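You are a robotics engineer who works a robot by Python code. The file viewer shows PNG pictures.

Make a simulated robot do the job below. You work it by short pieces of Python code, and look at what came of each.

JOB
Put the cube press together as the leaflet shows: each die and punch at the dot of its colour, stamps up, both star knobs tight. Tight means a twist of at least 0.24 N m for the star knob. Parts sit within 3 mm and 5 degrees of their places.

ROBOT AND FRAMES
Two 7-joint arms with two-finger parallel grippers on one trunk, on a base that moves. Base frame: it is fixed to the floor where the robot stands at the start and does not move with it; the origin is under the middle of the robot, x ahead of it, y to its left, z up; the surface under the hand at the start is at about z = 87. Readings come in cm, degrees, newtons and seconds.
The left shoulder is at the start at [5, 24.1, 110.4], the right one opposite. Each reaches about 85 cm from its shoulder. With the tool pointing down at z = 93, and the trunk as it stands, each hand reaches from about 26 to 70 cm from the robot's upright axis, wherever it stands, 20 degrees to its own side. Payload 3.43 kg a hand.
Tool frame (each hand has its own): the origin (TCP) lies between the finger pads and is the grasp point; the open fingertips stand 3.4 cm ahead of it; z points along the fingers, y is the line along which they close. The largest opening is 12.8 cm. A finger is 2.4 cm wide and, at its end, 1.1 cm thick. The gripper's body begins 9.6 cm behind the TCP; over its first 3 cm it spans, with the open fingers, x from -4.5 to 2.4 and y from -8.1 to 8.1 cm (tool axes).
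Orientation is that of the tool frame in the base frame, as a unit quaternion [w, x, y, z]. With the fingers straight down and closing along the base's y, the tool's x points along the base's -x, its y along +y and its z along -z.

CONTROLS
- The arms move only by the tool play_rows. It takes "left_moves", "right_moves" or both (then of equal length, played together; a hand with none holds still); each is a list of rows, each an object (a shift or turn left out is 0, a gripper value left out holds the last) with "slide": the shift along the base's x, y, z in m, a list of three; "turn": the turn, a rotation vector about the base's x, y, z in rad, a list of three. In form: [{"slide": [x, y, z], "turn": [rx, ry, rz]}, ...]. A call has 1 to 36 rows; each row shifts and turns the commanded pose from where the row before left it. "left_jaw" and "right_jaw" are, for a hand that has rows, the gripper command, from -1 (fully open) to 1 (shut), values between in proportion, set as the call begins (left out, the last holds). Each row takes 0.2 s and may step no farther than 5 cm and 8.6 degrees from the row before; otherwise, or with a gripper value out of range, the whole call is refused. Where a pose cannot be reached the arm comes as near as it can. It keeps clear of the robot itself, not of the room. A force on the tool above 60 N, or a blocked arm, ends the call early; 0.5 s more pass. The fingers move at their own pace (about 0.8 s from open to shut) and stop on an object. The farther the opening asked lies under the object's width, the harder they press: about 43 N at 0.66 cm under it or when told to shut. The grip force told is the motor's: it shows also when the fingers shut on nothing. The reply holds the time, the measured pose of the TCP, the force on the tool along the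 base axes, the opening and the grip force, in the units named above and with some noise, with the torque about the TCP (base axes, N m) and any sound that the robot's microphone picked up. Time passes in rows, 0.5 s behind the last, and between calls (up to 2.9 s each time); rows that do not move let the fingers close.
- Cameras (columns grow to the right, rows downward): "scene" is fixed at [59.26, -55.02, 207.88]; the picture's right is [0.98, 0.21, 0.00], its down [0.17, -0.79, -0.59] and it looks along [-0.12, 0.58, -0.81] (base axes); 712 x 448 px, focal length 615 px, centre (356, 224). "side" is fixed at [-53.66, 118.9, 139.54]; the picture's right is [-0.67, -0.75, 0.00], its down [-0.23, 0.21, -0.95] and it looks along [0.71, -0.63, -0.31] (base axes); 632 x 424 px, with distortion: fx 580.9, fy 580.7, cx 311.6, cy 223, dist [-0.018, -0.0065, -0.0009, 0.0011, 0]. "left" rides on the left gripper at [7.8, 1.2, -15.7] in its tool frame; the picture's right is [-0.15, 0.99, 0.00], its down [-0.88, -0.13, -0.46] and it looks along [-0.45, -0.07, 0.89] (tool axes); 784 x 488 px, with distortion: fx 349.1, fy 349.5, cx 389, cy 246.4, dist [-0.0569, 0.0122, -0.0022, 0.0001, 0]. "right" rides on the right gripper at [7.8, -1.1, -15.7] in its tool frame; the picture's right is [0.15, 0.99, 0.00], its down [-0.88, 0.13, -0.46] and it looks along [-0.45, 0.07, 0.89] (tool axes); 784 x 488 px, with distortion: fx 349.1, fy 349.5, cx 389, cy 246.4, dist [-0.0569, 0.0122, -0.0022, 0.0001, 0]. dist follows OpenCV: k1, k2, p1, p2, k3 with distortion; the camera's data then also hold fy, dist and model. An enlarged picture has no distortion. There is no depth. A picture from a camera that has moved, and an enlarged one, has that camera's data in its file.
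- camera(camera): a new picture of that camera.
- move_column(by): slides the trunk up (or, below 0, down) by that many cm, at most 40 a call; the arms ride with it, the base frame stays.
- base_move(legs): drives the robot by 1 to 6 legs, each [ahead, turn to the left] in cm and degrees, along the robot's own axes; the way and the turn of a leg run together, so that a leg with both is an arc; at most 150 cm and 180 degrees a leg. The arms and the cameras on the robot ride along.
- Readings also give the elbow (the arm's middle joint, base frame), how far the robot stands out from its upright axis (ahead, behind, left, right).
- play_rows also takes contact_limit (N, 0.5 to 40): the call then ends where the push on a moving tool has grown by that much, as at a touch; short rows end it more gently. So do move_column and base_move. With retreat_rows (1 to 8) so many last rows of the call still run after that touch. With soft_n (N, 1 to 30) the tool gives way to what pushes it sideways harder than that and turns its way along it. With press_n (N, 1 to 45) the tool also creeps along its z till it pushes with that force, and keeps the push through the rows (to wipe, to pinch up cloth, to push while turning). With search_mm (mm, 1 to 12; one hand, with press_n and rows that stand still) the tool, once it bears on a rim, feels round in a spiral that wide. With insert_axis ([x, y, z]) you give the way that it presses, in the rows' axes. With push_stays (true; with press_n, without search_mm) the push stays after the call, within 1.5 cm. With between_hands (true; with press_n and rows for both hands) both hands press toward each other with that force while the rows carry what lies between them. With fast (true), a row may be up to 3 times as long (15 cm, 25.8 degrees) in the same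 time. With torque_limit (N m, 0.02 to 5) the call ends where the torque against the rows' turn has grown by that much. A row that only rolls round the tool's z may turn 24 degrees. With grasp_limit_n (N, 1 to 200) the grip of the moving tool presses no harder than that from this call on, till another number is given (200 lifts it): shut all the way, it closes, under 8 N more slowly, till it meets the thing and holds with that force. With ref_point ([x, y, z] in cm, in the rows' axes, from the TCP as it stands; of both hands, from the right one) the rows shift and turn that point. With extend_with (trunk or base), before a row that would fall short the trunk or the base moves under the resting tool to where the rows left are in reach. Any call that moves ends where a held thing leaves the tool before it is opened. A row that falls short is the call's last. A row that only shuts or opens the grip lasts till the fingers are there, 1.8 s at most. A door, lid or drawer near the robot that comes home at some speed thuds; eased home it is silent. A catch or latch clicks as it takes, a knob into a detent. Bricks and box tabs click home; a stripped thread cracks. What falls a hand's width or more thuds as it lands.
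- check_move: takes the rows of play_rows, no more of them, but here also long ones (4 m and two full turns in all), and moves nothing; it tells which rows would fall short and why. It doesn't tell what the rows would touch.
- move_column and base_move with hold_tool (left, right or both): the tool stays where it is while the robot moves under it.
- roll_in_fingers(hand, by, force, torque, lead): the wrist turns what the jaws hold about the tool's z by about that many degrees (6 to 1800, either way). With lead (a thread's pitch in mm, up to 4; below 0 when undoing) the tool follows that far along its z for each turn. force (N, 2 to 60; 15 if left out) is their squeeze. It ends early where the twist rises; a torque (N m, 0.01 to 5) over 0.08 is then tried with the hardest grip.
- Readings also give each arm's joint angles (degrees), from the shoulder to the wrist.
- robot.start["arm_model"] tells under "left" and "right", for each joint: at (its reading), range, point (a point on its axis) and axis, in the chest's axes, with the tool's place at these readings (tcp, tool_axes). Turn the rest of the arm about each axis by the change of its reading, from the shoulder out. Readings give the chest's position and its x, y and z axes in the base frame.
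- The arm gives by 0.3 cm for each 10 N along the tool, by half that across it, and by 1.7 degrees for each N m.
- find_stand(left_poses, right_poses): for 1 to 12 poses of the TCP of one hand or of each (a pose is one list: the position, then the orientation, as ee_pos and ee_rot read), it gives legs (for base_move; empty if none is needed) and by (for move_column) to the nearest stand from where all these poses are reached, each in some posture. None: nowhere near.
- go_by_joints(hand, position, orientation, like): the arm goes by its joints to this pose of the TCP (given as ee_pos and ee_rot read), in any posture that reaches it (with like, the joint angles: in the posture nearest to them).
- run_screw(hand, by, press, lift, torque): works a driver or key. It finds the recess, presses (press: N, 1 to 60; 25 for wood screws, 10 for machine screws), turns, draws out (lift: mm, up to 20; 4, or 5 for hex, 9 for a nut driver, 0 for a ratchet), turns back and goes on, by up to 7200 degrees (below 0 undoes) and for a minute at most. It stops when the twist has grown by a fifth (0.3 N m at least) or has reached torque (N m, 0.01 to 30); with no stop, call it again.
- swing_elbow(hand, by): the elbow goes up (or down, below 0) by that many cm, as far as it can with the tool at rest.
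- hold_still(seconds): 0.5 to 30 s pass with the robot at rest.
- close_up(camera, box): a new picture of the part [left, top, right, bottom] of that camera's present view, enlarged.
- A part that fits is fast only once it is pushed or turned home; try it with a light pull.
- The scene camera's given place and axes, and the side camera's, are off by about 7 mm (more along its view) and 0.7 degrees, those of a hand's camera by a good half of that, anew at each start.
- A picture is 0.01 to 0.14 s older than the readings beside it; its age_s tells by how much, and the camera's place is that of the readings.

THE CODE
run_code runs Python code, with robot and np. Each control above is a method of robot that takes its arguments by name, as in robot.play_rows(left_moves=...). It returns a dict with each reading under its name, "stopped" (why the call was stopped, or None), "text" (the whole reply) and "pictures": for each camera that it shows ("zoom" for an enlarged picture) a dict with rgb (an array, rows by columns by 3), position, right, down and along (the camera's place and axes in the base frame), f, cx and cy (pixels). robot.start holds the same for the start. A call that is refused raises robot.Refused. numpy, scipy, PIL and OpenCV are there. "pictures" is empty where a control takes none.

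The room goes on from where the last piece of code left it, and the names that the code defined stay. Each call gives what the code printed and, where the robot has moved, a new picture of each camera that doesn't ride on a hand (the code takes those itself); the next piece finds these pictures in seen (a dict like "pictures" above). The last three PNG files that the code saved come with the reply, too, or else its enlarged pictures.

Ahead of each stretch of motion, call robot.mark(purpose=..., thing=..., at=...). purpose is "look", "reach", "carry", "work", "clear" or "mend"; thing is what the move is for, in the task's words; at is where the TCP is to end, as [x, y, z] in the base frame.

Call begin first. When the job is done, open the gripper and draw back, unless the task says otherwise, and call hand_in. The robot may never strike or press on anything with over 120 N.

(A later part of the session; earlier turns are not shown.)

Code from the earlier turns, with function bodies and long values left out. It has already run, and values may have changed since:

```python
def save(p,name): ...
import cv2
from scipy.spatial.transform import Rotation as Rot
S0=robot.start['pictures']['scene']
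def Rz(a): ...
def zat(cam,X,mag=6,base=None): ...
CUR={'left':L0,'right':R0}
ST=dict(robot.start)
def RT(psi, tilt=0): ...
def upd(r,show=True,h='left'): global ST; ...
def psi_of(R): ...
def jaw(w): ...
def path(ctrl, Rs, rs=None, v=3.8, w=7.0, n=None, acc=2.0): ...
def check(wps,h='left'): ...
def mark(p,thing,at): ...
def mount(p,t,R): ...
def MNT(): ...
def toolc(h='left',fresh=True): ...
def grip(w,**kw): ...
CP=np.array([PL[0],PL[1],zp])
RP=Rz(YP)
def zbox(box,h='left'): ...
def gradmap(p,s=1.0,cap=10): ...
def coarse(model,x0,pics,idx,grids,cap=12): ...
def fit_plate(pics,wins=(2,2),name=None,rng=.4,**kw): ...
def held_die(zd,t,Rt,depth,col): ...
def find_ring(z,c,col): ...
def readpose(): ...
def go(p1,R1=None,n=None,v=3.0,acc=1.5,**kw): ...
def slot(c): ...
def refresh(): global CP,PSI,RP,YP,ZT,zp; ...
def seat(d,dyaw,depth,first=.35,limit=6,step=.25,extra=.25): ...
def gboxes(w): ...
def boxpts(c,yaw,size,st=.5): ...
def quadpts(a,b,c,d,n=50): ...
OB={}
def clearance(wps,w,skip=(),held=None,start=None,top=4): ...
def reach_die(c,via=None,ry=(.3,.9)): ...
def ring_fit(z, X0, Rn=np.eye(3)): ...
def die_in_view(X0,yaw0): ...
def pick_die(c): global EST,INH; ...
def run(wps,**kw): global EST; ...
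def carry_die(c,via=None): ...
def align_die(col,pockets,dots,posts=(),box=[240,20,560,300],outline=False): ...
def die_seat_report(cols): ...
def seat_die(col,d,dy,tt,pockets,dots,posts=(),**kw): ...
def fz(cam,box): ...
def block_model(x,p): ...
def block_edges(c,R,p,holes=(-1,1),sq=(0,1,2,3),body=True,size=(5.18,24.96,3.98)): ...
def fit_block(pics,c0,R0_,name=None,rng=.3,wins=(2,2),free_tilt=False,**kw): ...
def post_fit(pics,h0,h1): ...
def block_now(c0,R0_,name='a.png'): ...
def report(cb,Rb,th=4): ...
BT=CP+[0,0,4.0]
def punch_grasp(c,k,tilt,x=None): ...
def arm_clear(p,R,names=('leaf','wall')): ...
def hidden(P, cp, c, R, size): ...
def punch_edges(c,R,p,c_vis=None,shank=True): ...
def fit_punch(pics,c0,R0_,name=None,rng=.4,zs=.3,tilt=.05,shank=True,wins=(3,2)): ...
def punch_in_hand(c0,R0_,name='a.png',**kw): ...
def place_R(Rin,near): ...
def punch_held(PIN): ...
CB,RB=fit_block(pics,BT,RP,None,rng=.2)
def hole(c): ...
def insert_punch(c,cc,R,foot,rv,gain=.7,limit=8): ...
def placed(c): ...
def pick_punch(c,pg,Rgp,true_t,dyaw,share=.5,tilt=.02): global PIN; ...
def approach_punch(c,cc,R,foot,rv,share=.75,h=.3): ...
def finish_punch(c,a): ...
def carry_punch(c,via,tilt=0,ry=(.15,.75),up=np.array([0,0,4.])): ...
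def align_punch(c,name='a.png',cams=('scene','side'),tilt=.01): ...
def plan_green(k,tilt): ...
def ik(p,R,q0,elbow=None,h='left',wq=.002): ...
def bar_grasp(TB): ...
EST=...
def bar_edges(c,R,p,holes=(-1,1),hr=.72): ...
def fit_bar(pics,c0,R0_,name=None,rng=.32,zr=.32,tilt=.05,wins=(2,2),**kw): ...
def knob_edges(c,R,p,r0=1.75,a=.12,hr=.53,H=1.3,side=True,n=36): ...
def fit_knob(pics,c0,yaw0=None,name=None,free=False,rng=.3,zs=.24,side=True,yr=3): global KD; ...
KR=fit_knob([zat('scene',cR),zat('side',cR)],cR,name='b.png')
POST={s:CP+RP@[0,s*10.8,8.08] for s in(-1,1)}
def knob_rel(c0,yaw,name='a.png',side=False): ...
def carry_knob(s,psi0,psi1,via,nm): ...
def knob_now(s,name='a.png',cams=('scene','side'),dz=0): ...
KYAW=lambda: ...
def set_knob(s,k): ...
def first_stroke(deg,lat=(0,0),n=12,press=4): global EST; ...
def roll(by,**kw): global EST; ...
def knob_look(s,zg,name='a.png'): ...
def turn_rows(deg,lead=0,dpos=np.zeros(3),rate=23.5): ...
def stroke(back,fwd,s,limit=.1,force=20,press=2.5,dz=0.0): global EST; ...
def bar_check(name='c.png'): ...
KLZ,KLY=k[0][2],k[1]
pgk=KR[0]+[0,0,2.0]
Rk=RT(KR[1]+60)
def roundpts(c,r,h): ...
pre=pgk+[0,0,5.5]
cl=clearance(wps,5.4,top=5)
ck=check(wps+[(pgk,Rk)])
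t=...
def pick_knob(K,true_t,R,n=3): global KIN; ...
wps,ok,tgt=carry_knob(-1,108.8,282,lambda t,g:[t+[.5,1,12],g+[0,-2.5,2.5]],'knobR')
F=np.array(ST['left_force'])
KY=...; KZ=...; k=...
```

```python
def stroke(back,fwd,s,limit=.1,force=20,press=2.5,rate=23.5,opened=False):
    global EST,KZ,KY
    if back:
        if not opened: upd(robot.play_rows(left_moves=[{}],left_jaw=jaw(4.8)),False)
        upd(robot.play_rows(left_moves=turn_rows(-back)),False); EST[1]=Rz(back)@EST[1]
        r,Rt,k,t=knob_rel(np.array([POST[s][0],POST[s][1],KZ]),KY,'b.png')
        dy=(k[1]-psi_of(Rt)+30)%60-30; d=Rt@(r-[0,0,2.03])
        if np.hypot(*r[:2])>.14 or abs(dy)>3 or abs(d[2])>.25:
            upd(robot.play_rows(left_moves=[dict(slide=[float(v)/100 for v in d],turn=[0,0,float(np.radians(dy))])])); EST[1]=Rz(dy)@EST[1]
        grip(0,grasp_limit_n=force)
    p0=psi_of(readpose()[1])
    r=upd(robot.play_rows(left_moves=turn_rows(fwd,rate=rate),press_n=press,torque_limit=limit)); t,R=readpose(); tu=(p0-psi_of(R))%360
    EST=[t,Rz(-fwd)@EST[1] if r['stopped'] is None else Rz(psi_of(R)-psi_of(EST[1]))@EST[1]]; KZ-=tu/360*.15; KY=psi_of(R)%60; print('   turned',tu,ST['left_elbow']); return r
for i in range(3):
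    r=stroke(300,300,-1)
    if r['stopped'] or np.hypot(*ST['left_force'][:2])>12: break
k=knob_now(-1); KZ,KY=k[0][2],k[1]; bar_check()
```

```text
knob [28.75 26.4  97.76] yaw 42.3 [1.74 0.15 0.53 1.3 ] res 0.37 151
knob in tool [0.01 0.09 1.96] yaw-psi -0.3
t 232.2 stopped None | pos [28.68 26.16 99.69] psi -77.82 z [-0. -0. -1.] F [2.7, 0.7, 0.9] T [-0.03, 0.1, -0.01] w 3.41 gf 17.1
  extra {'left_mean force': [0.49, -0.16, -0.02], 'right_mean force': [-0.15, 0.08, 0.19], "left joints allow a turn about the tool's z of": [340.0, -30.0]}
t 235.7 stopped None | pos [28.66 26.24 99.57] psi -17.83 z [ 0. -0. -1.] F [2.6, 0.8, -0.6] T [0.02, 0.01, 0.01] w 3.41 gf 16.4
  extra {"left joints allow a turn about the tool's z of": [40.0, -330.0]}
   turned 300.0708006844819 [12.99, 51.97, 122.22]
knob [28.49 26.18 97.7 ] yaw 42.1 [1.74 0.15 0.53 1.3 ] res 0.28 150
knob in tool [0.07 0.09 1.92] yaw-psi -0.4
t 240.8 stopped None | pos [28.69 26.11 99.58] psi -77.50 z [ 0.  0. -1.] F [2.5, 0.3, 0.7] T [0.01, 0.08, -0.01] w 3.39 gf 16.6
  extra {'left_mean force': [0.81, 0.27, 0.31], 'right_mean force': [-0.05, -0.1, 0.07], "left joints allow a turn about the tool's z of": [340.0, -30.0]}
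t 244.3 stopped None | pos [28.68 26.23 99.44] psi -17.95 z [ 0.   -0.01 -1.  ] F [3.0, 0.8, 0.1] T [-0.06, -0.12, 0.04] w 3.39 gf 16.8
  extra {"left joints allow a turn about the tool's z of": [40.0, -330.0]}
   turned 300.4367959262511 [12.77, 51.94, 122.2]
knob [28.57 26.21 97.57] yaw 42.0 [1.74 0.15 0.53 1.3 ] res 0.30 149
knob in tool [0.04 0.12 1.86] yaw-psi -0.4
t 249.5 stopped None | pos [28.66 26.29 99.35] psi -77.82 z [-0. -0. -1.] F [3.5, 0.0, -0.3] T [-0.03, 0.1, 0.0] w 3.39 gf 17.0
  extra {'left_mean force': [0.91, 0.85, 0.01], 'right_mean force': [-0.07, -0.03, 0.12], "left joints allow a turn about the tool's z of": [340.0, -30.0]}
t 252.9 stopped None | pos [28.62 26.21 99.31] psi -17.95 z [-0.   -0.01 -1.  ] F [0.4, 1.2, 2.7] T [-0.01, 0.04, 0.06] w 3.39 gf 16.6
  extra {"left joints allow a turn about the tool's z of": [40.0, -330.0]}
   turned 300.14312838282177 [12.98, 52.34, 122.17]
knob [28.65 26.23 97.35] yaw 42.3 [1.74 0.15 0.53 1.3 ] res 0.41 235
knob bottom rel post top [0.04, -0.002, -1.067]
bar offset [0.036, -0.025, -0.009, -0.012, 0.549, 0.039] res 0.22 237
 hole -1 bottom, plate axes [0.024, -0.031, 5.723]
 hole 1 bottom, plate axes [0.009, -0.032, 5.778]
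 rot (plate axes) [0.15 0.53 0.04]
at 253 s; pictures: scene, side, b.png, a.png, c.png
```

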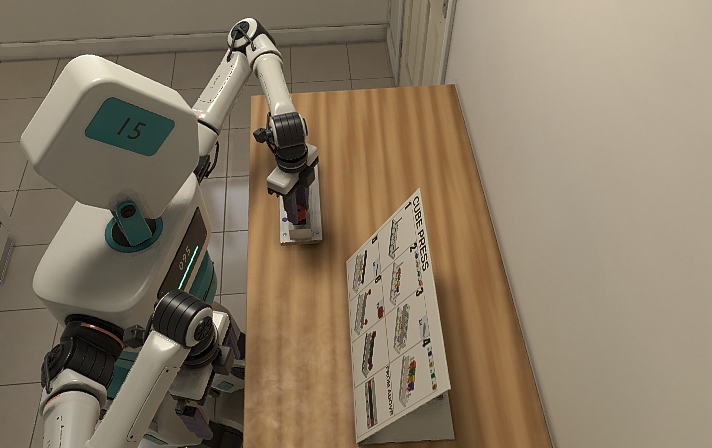

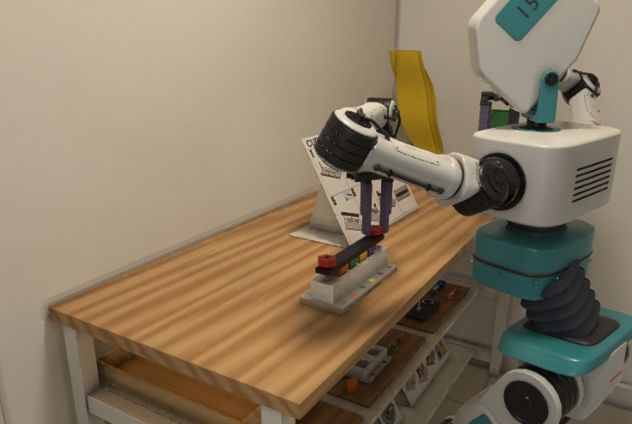

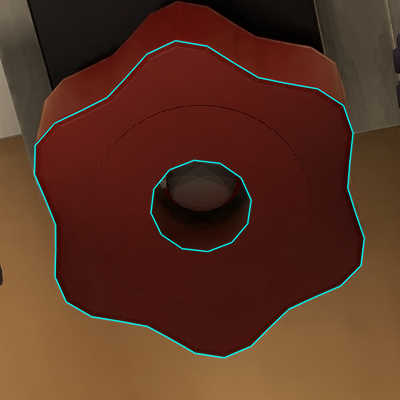

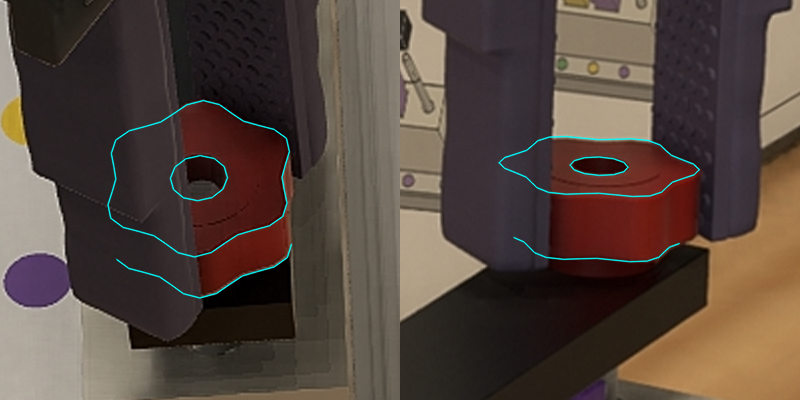

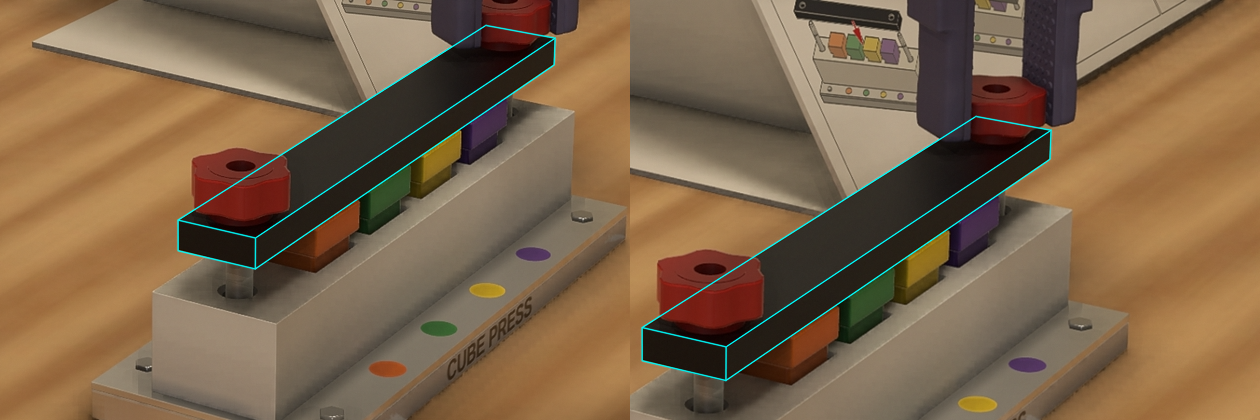

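```python
upd(robot.play_rows(left_moves=[{}],left_jaw=jaw(4.8)),False)
rows=[dict(slide=[.0006,0,.003])]+turn_rows(-240); upd(robot.play_rows(left_moves=rows)); EST[1]=Rz(240)@EST[1]
r_,Rt,k,t=knob_rel(np.array([POST[-1][0],POST[-1][1],KZ]),KY,'b.png')
if np.hypot(*r_[:2])<.16 and 1.9<r_[2]<2.4:
    r=roll(420,force=15,torque=.3); print(r['text'][-700:]); k=knob_look(-1,KZ-.05-POST[-1][2]); bar_check()
```

```text
t 256.6 stopped None | pos [28.54 26.46 99.44] psi -137.55 z [-0.  0. -1.] F [-0.3, -0.2, 0.3] T [0.0, 0.05, 0.0] w 4.79 gf 0.1
  extra {"left joints allow a turn about the tool's z of": [280.0, -90.0]}
knob [28.52 26.23 97.47] yaw 42.3 [1.74 0.15 0.53 1.3 ] res 0.28 150
knob in tool [-0.06  0.18  2.07] yaw-psi -0.2
at 257 s; pictures: scene, side, b.png
```

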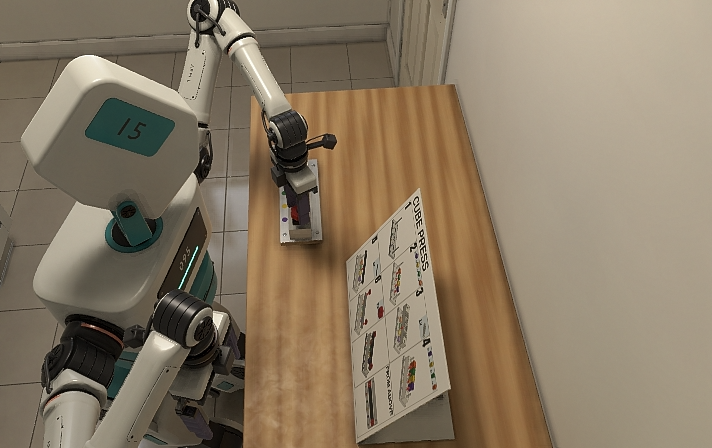

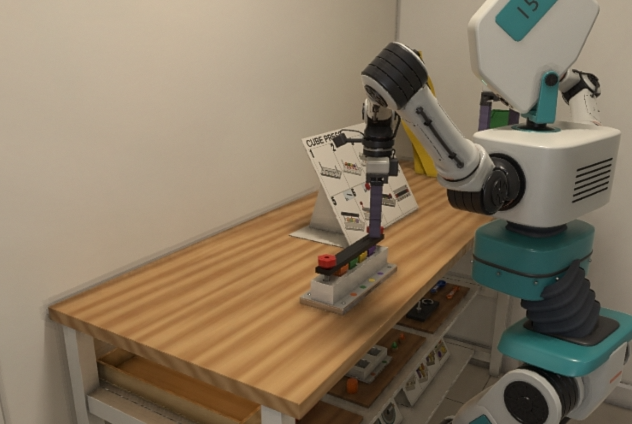

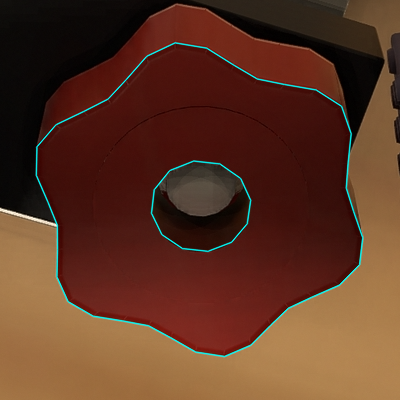

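```python
d=Rt@(r_*[.75,.75,0])+[0,0,.08]; upd(robot.play_rows(left_moves=[dict(slide=[float(v)/100 for v in d])]))
r_,Rt,k,t=knob_rel(np.array([POST[-1][0],POST[-1][1],KZ]),KY,'b.png')
if np.hypot(*r_[:2])<.16:
    r=roll(420,force=15,torque=.3); print(r['text'][-600:]); k=knob_look(-1,KZ-.05-POST[-1][2]); bar_check()
```

```text
t 257.0 stopped None | pos [28.62 26.04 99.76] psi -137.69 z [-0.    0.01 -1.  ] F [0.7, -0.8, -0.1] T [0.01, 0.0, 0.0] w 4.79 gf 0.1
  extra {"left joints allow a turn about the tool's z of": [280.0, -90.0]}
knob [28.61 26.26 97.39] yaw 42.1 [1.74 0.15 0.53 1.3 ] res 0.31 149
knob in tool [ 0.07 -0.05  2.16] yaw-psi 0.0
t 291.6 stopped the twist at the wrist rose to the torque asked for | pos [28.7  26.19 99.62] psi 121.85 z [ 0. -0. -1.] F [-0.7, 0.0, -0.3] T [0.01, -0.03, -0.03] w 5.25 gf 0.1
  extra {'left_mean force': [0.14, 0.04, -0.3], 'right_mean force': [-0.13, -0.31, -0.15], 'fingers rolled': 263.0, 'strokes': 5}
  read [28.7  26.22 99.62] [9.54, 48.24, 129.92] [-7.7, 127.3, 26.9, 135.6, -52.4, 74.8, -6.2]
.0, 1.0, 0.0]
right_force: [-0.7, 0.0, 0.2]
right_mean force: [-0.13, -0.31, -0.15]
right_wrist_torque: [-0.01, -0.01, 0.01]
right_gripper_width: 12.82
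right_grasp_force: 0.0
right_joint angles: [130.2, 54.6, -82.5, 117.4, -48.0, 112.3, -106.8]
right_elbow: [19.75, -48.11, 123.66]
trunk travel left (down, up): [-27.9, 12.2]
robot x, y, heading: [-0.13, -0.06, 0.2]
stands out: [35.5, 28.0, 55.4, 54.5]
chest position: [-0.01, -0.03, 110.79]
chest axes: [[1.0, 0.0, 0.0], [0.0, 1.0, 0.0], [0.0, 0.0, 1.0]]
fingers rolled: 263.0
strokes: 5
stopped: the twist at the wrist rose to the torque asked for
knob [28.64 26.23 97.24] yaw 21.9 [1.75 0.15 0.53 1.3 ] res 0.40 333
knob bottom above plate 6.902 (bar top 6.96)
bar offset [0.053, -0.039, -0.019, 0.118, 0.731, 0.184] res 0.25 243
 hole -1 bottom, plate axes [0.06, -0.046, 5.68]
 hole 1 bottom, plate axes [-0.008, -0.046, 5.802]
 rot (plate axes) [0.32 0.67 0.18]
at 292 s; pictures: scene, side, b.png, a.png, c.png
```

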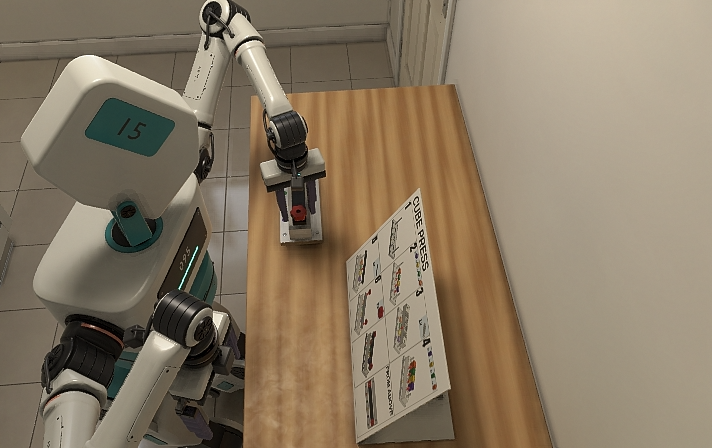

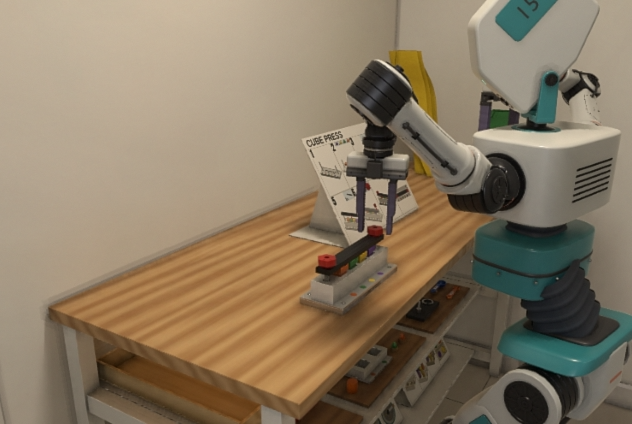

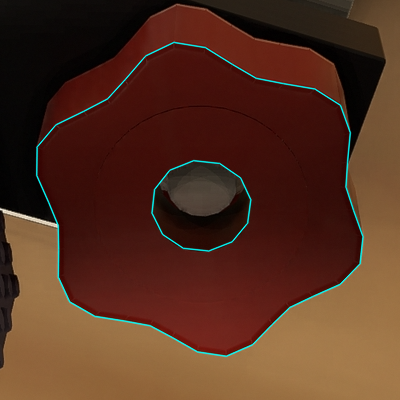

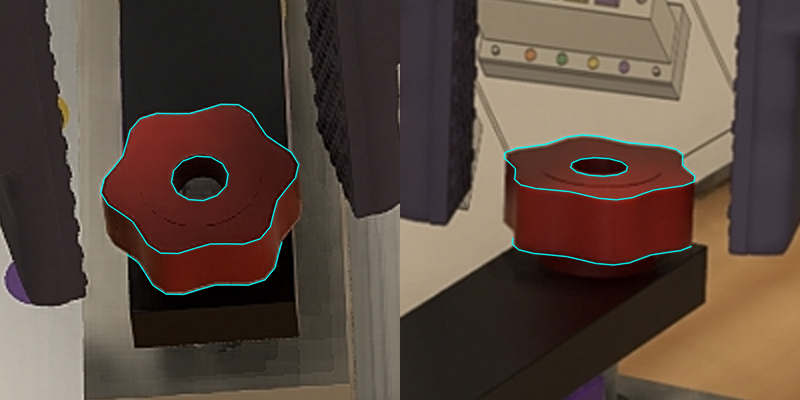

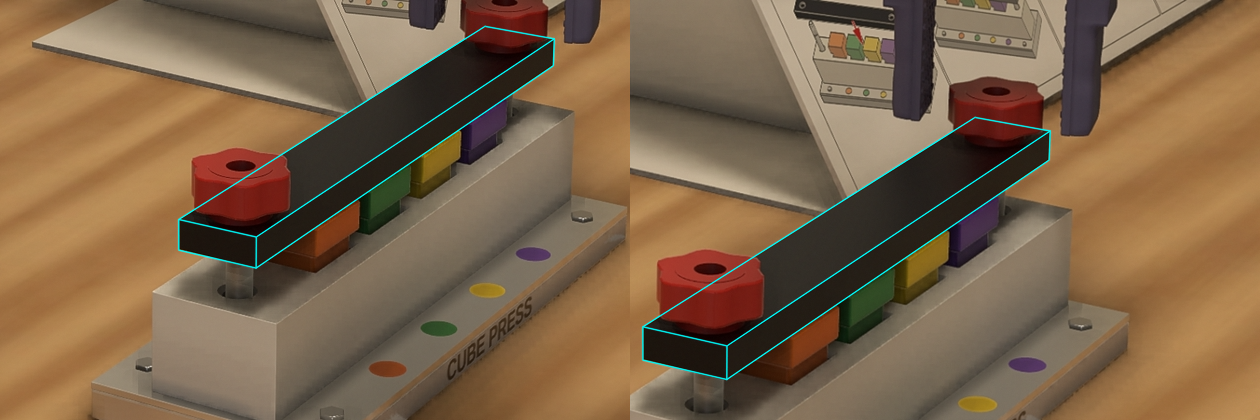

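```python
KRZ,KRY=k[0][2],k[1]; OB['knobR']=roundpts([POST[-1][0],POST[-1][1],KRZ],1.9,1.8)
t=EST[0].copy(); g=np.array([POST[1][0],POST[1][1],KLZ+2.15]); Rk=RT(KLY+180)
wps=path([t,t+[0,0,3],t+[0,0,4.2]+RP@[0,3,0],g+[0,0,4.2]-RP@[0,3,0],g+[0,0,3],g],[EST[1],Rk],[.15,.85],v=3.3,w=8); cl=clearance(wps,5.25,top=4); ck=check(wps); print(len(wps),cl,ck)
if all(v[0]>.4 for k_,v in cl) and 'every row' in ck:
    mark('reach','left star knob',g); run(wps); print(ST['left_elbow'],ST['left_joint angles'])
    KZ,KY=KLZ,KLY; r_,Rt,k,t=knob_rel(np.array([POST[1][0],POST[1][1],KZ]),KY,'b.png')
```

```text
15 [('knobL', (0.56, 'tip', 13)), ('bar', (0.59, 'tip', 14)), ('knobR', (0.65, 'tip', 0)), ('pun_o', (1.8, 'tip', 14))] every row is in reach
t 294.9 stopped None | pos [22.44 46.86 99.32] psi -158.10 z [-0.  0. -1.] F [0.9, -0.4, 0.0] T [0.01, -0.03, -0.02] w 5.25 gf 0.0
  extra {"left joints allow a turn about the tool's z of": [210.0, -150.0]}
   read [22.39 46.88 99.32] - est [-0.07 -0.05 -0.17] rot [ 0.1  -0.02  0.23]
[-7.36, 49.6, 123.69] [48.9, 127.6, -40.8, 126.3, -62.7, 87.0, 30.5]
knob [22.39 46.95 97.36] yaw 21.7 [1.74 0.15 0.53 1.3 ] res 0.25 151
knob in tool [ 0.06 -0.02  1.96] yaw-psi -0.2
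at 295 s; pictures: scene, side, b.png
```

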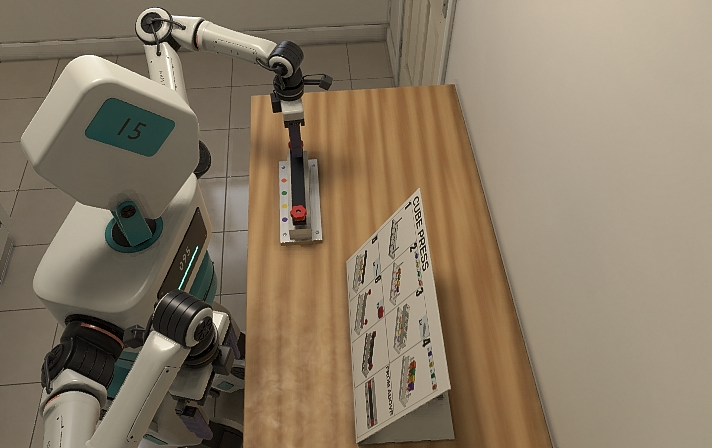

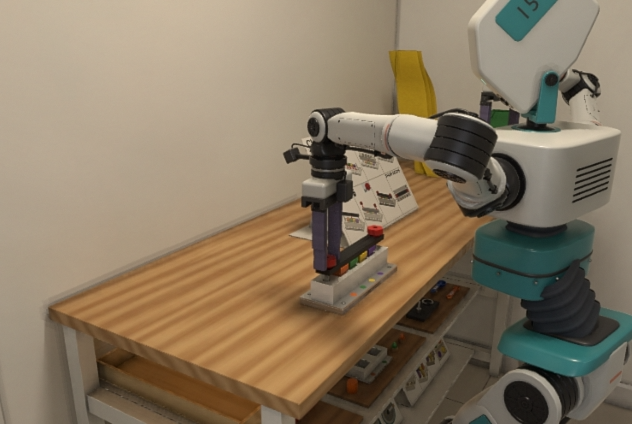

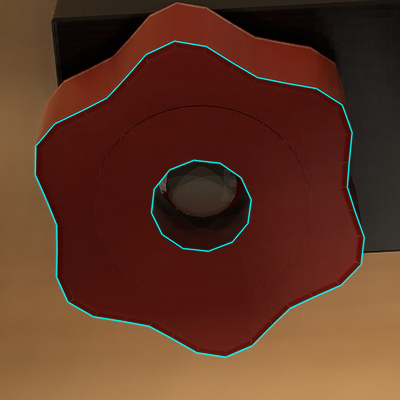

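```python
mark('work','left star knob',EST[0])
grip(0,grasp_limit_n=200)
p0=psi_of(readpose()[1])
rows=[dict(turn=[0,0,float(-np.radians(5))],slide=[0,0,-.0015*5/360]) for i in range(32)]
r=upd(robot.play_rows(left_moves=rows,torque_limit=.31)); t,R=readpose(); print('turned',(p0-psi_of(R))%360)
print(r['text'][-300:]); r_,Rt,k,t=knob_rel(np.array([POST[1][0],POST[1][1],KZ]),psi_of(R)%60,'b.png'); bar_check()
```

```text
t 296.2 stopped None | pos [22.42 46.9  99.31] psi -157.99 z [-0.  0. -1.] F [-0.7, 2.2, 0.7] T [0.04, 0.06, 0.0] w 3.38 gf 42.5
  extra {'left_mean force': [-0.35, 1.09, -0.02], 'right_mean force': [-0.28, -0.05, 0.12], "left joints allow a turn about the tool's z of": [210.0, -150.0]}
t 297.1 stopped stopped in row 3 (left hand): the torque grew by the amount asked; the commanded pose is now the measured one | pos [22.42 46.9  99.31] psi -161.94 z [-0.  0. -1.] F [-0.9, -0.2, -0.1] T [-0.01, -0.05, -0.34] w 3.38 gf 43.1
  extra {"left joints allow a turn about the tool's z of": [210.0, -160.0], 'stopped in row 3 (left hand)': 'the torque grew by the amount asked; the commanded pose is now the measured one'}
turned 3.90856755894913
 heading: [-0.13, -0.06, 0.2]
stands out: [33.6, 28.0, 56.2, 54.5]
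chest position: [-0.01, -0.02, 110.79]
chest axes: [[1.0, -0.0001, 0.0001], [0.0001, 1.0, -0.0001], [-0.0001, 0.0001, 1.0]]
stopped in row 3 (left hand): the torque grew by the amount asked; the commanded pose is now the measured one
knob [22.48 46.92 97.34] yaw 17.8 [1.74 0.15 0.53 1.3 ] res 0.32 145
knob in tool [0.05 0.01 1.94] yaw-psi -0.2
bar offset [0.058, -0.04, -0.026, -0.037, 1.026, 0.18] res 0.20 249
 hole -1 bottom, plate axes [0.057, -0.05, 5.686]
 hole 1 bottom, plate axes [-0.01, -0.05, 5.783]
 rot (plate axes) [0.26 0.99 0.18]
at 297 s; pictures: scene, side, b.png, c.png
```

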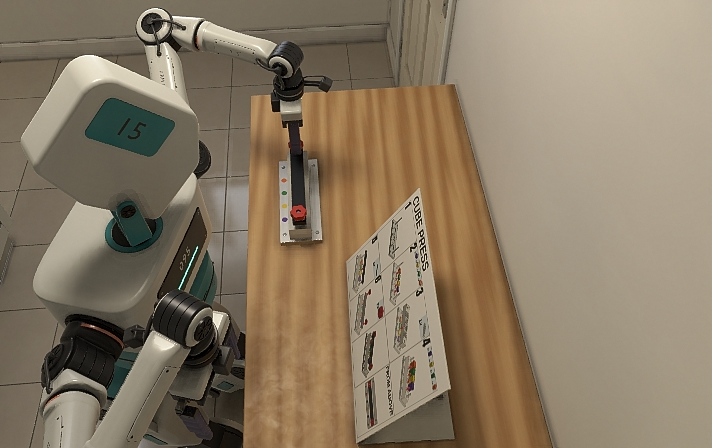

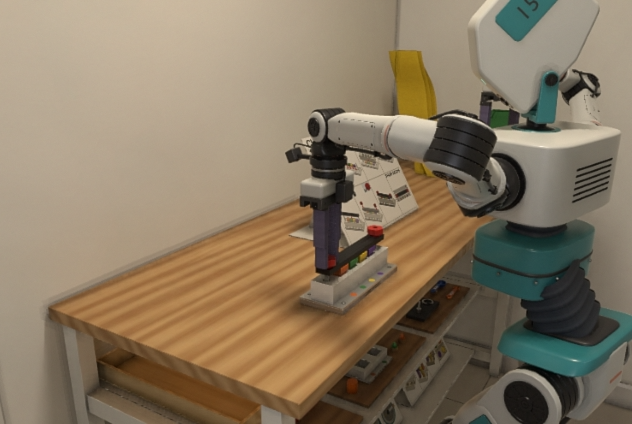

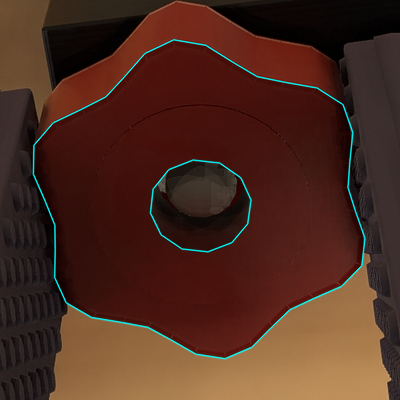

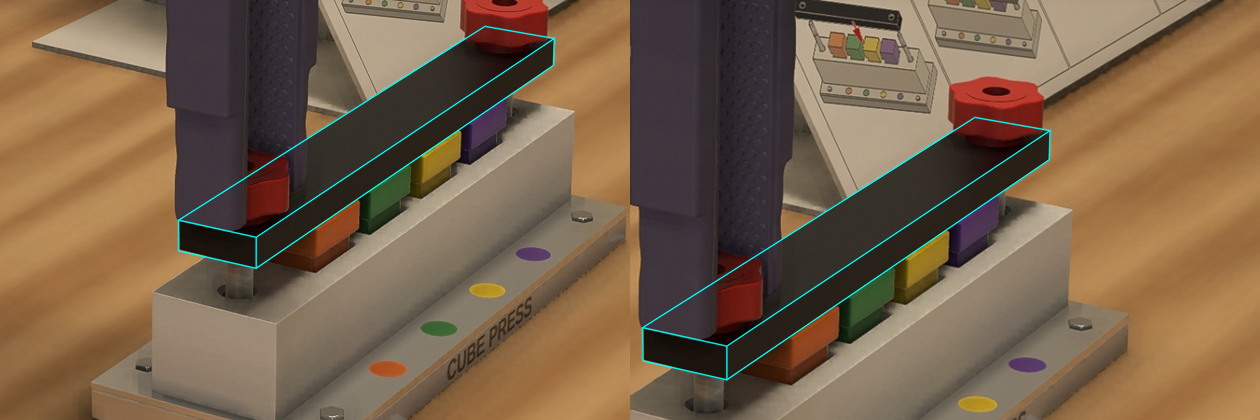

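```python
def nudge(deg,n=2):
    r=upd(robot.play_rows(left_moves=[dict(turn=[0,0,float(-np.radians(deg/n))]) for i in range(n)]),False); t,R=readpose()
    print('step %.1f'%deg,'psi %.2f'%(psi_of(R)%360),'Tz',r['left_wrist_torque'],'F',r['left_force'],r['stopped'],[k_ for k_ in r if 'sound' in k_ or 'heard' in k_]); return r['left_wrist_torque'][2]
Tz=nudge(1.2)
for i in range(4):
    if Tz>=.31: break
    Tz=nudge(1.0)
```

```text
step 1.2 psi 198.20 Tz [-0.05, -0.11, 0.16] F [0.3, 0.6, 0.4] None []
step 1.0 psi 197.30 Tz [-0.04, -0.01, 0.36] F [-0.5, 0.2, -0.2] None []
at 298 s; pictures: scene, side
```

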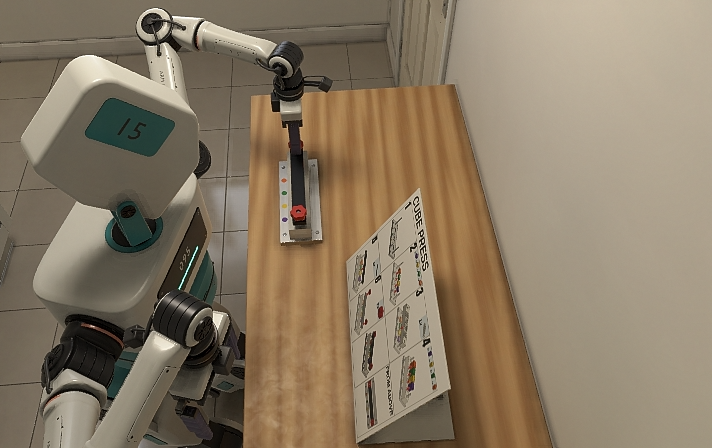

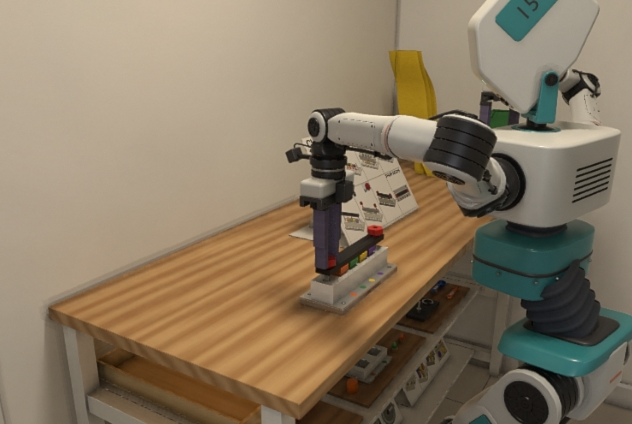

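```python
EST=[np.array([22.42,46.9,99.33]),RT(196.9)]
t=EST[0].copy(); g=np.array([POST[-1][0],POST[-1][1],KRZ+2.1]); Rk=RT(KRY+180)
wps=path([t,t+[0,0,3],t+[0,0,4.2]-RP@[0,3,0],g+[0,0,4.2]+RP@[0,3,0],g+[0,0,3],g],[EST[1],Rk],[.15,.85],v=3.3,w=8); cl=clearance(wps,5.6,top=4); ck=check(wps); print(len(wps),cl,ck)
if all(v[0]>.35 for k_,v in cl) and 'every row' in ck:
    mark('clear','left star knob',t+[0,0,3]); grip(5.6)
    mark('reach','right star knob',g); run(wps); print(ST['left_elbow'],ST['left_joint angles'])
    r_,Rt,k,t=knob_rel(np.array([POST[-1][0],POST[-1][1],KRZ]),KRY,'b.png')
```

```text
11 [('bar', (0.44, 'tip', 10)), ('knobL', (0.65, 'tip', 1)), ('knobR', (0.7, 'tip', 9)), ('pun_p', (1.68, 'tip', 10))] every row is in reach
t 299.2 stopped None | pos [22.41 46.91 99.31] psi -163.20 z [-0.    0.01 -1.  ] F [-0.4, 0.5, -0.4] T [-0.01, -0.03, 0.0] w 5.57 gf 0.0
  extra {'left_mean force': [-0.1, -0.11, -0.05], 'right_mean force': [0.08, -0.2, -0.26], "left joints allow a turn about the tool's z of": [200.0, -160.0]}
t 301.9 stopped None | pos [28.68 26.2  99.32] psi -158.44 z [-0.    0.01 -1.  ] F [-0.9, -0.1, 0.1] T [0.0, -0.01, 0.01] w 5.57 gf 0.1
  extra {"left joints allow a turn about the tool's z of": [260.0, -110.0]}
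   read [28.69 26.26 99.35] - est [0.08 0.03 0.  ] rot [ 0.35  0.02 -0.43]
[8.37, 45.94, 132.57] [-3.8, 133.8, 20.6, 135.6, -48.4, 69.3, 68.8]
knob [28.74 26.31 97.33] yaw 22.1 [1.74 0.15 0.53 1.3 ] res 0.29 147
knob in tool [0.02 0.04 2.04] yaw-psi 0.7
at 302 s; pictures: scene, side, b.png
```

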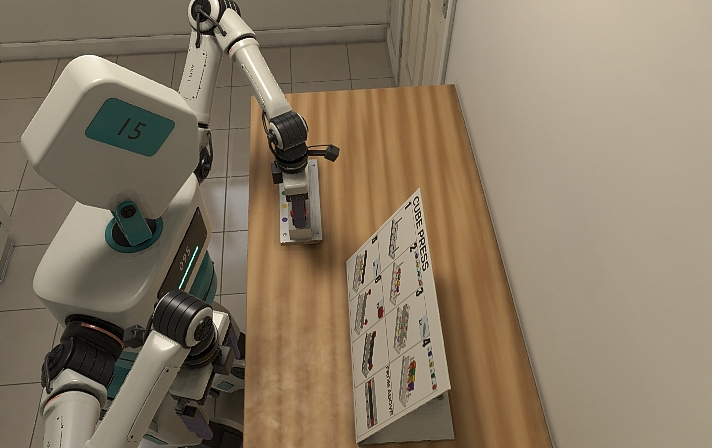

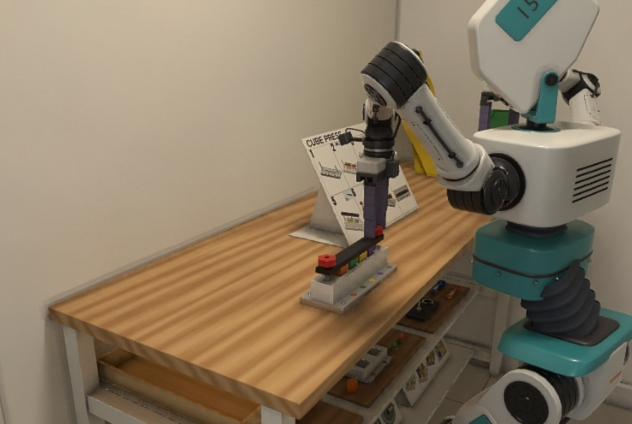

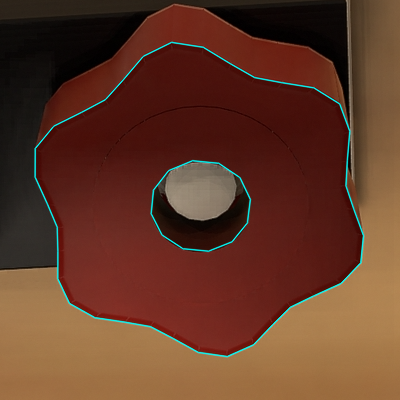

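```python
mark('work','right star knob',EST[0])
r=grip(0,grasp_limit_n=200); Tz=r['left_wrist_torque'][2]
for i in range(5):
    if Tz>=.31: break
    Tz=nudge(float(np.clip((.36-Tz)*2.8,.6,1.5)))
r_,Rt,k,t=knob_rel(np.array([POST[-1][0],POST[-1][1],KRZ]),KRY,'b.png')
```

```text
t 302.8 stopped None | pos [28.68 26.17 99.3 ] psi -158.44 z [-0.    0.01 -1.  ] F [1.0, 0.1, 0.0] T [0.01, 0.06, 0.02] w 3.36 gf 43.0
  extra {'left_mean force': [-0.03, -0.11, 0.16], 'right_mean force': [-0.22, -0.14, 0.13], "left joints allow a turn about the tool's z of": [260.0, -110.0]}
step 1.0 psi 201.44 Tz [-0.1, -0.14, 0.22] F [0.5, -2.4, 0.2] None []
step 0.6 psi 200.91 Tz [-0.04, 0.02, 0.37] F [1.3, -3.5, 0.8] None []
knob [28.73 26.32 97.37] yaw 21.6 [1.74 0.15 0.53 1.3 ] res 0.30 147
knob in tool [0.03 0.01 2.04] yaw-psi 0.8
at 304 s; pictures: scene, side, b.png
```

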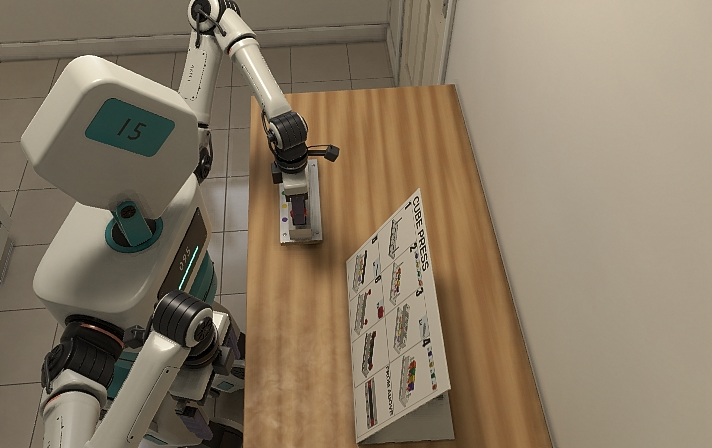

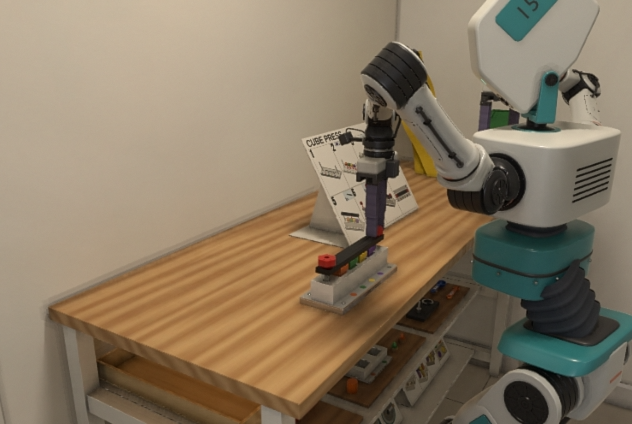

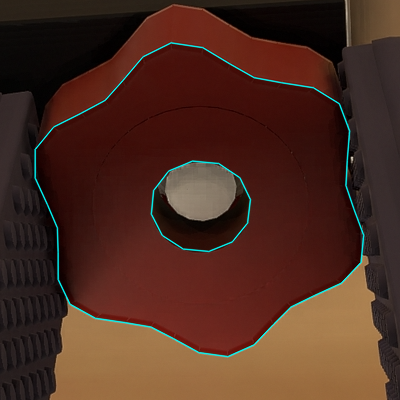

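```python
EST=[np.array([28.68,26.18,99.3]),RT(200.5)]; t=EST[0].copy(); g=t+[1,1,16]
wps=path([t,t+[0,0,6],g],[EST[1],EST[1]],v=3.5); print(check(wps),clearance(wps,7,top=2))
mark('clear','right star knob',g); grip(7); run(wps,w=12.8)
bar_check('c.png')
for s in(-1,1): knob_look(s,.66,None)
pics=[zat('side',BT+RP@[0,5,-1],6),zat('scene',BT+RP@[0,-6,-1],6)]; cb,Rb=fit_block(pics,CB,RB,None,rng=.16,holes=(),sq=()); report(cb,Rb)
save(zat('side',CP+[0,0,4],5),'a.png'); save(zat('scene',CP+[0,0,4],4),'b.png')
Sn=robot.camera(camera='scene')['pictures']['scene']['rgb']; dif=np.abs(cv2.GaussianBlur(Sn,(0,0),1).astype(int)-cv2.GaussianBlur(S0['rgb'],(0,0),1)).max(2); print('leaflet region change',np.percentile(dif[270:440,365:430],[50,99]))
```

```text
every row is in reach [('bar', (0.66, 'tip', 0)), ('knobR', (1.54, 'tip', 0))]
t 304.7 stopped None | pos [28.68 26.32 99.4 ] psi -159.96 z [-0.  0. -1.] F [0.3, -0.7, 0.4] T [0.01, -0.01, -0.01] w 6.96 gf 0.1
  extra {'left_mean force': [0.13, -1.44, -0.21], 'right_mean force': [0.07, 0.11, -0.68], "left joints allow a turn about the tool's z of": [250.0, -110.0]}
t 306.5 stopped None | pos [ 29.5   27.34 115.36] psi -160.08 z [-0.01  0.   -1.  ] F [-0.6, 0.1, 0.6] T [0.0, 0.01, -0.01] w 12.81 gf 0.0
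  extra {"left joints allow a turn about the tool's z of": [250.0, -120.0]}
   read [ 29.41  27.34 115.29] - est [-0.27  0.16 -0.01] rot [ 0.    0.22 -0.65]
bar offset [0.057, -0.038, -0.02, 0.108, 0.738, 0.184] res 0.18 239
 hole -1 bottom, plate axes [0.064, -0.046, 5.681]
 hole 1 bottom, plate axes [-0.004, -0.046, 5.8]
 rot (plate axes) [0.31 0.68 0.18]
knob [28.63 26.25 97.24] yaw 21.5 [1.74 0.15 0.53 1.3 ] res 0.38 334
knob bottom above plate 6.903 (bar top 6.96)
knob [22.44 46.95 97.34] yaw 16.9 [1.74 0.15 0.53 1.3 ] res 0.51 286
knob bottom above plate 6.997 (bar top 6.96)
block offset [0.041, 0.015, 0.014, 0.045, 0.011, -0.269] res 0.32 169
 hole -1 bottom, plate axes [-0.053, 0.081, -0.034]
 hole 1 bottom, plate axes [0.022, 0.081, 0.029]
 rot (plate axes) [ 0.17 -0.   -0.2 ]
leaflet region change [1. 6.]
at 307 s; pictures: scene, side, c.png, a.png, b.png
```

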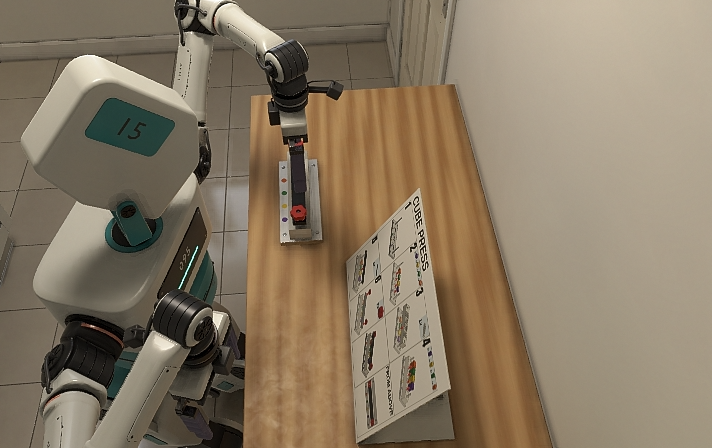

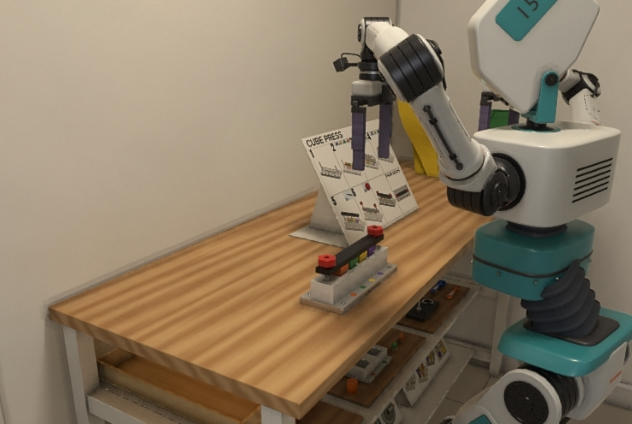

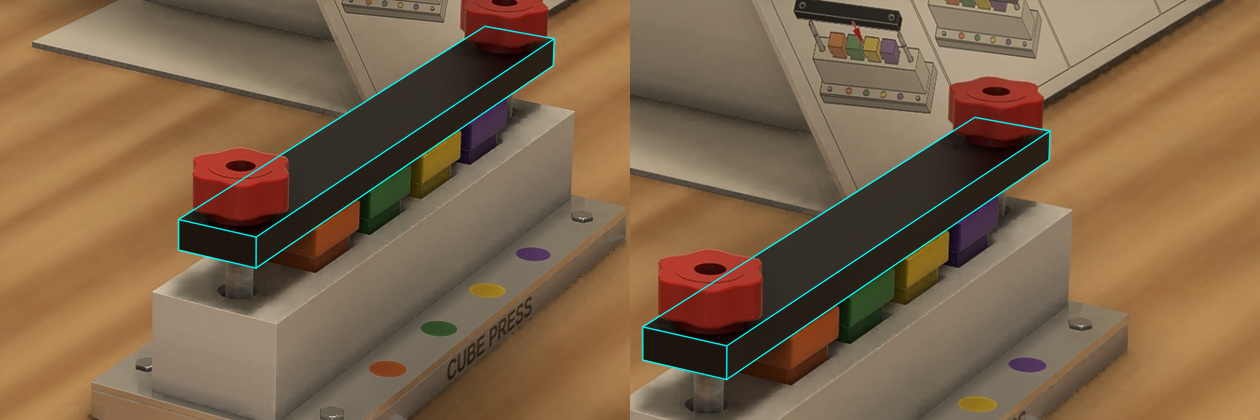

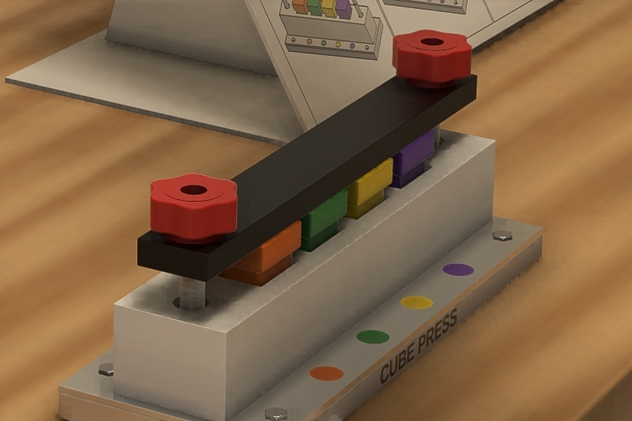

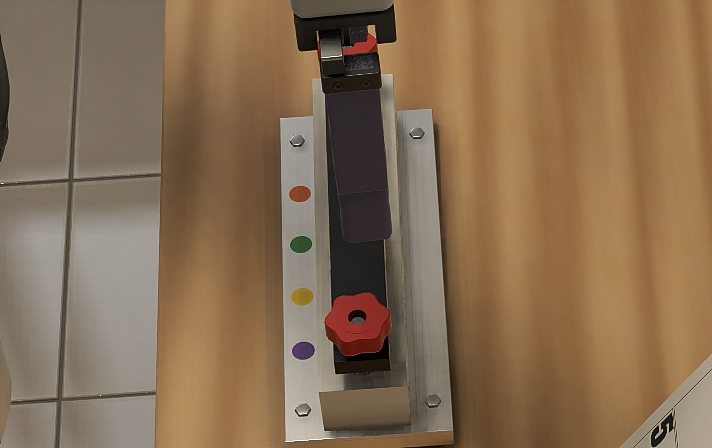

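Request:
hand_in()

```text
Handed in.
```

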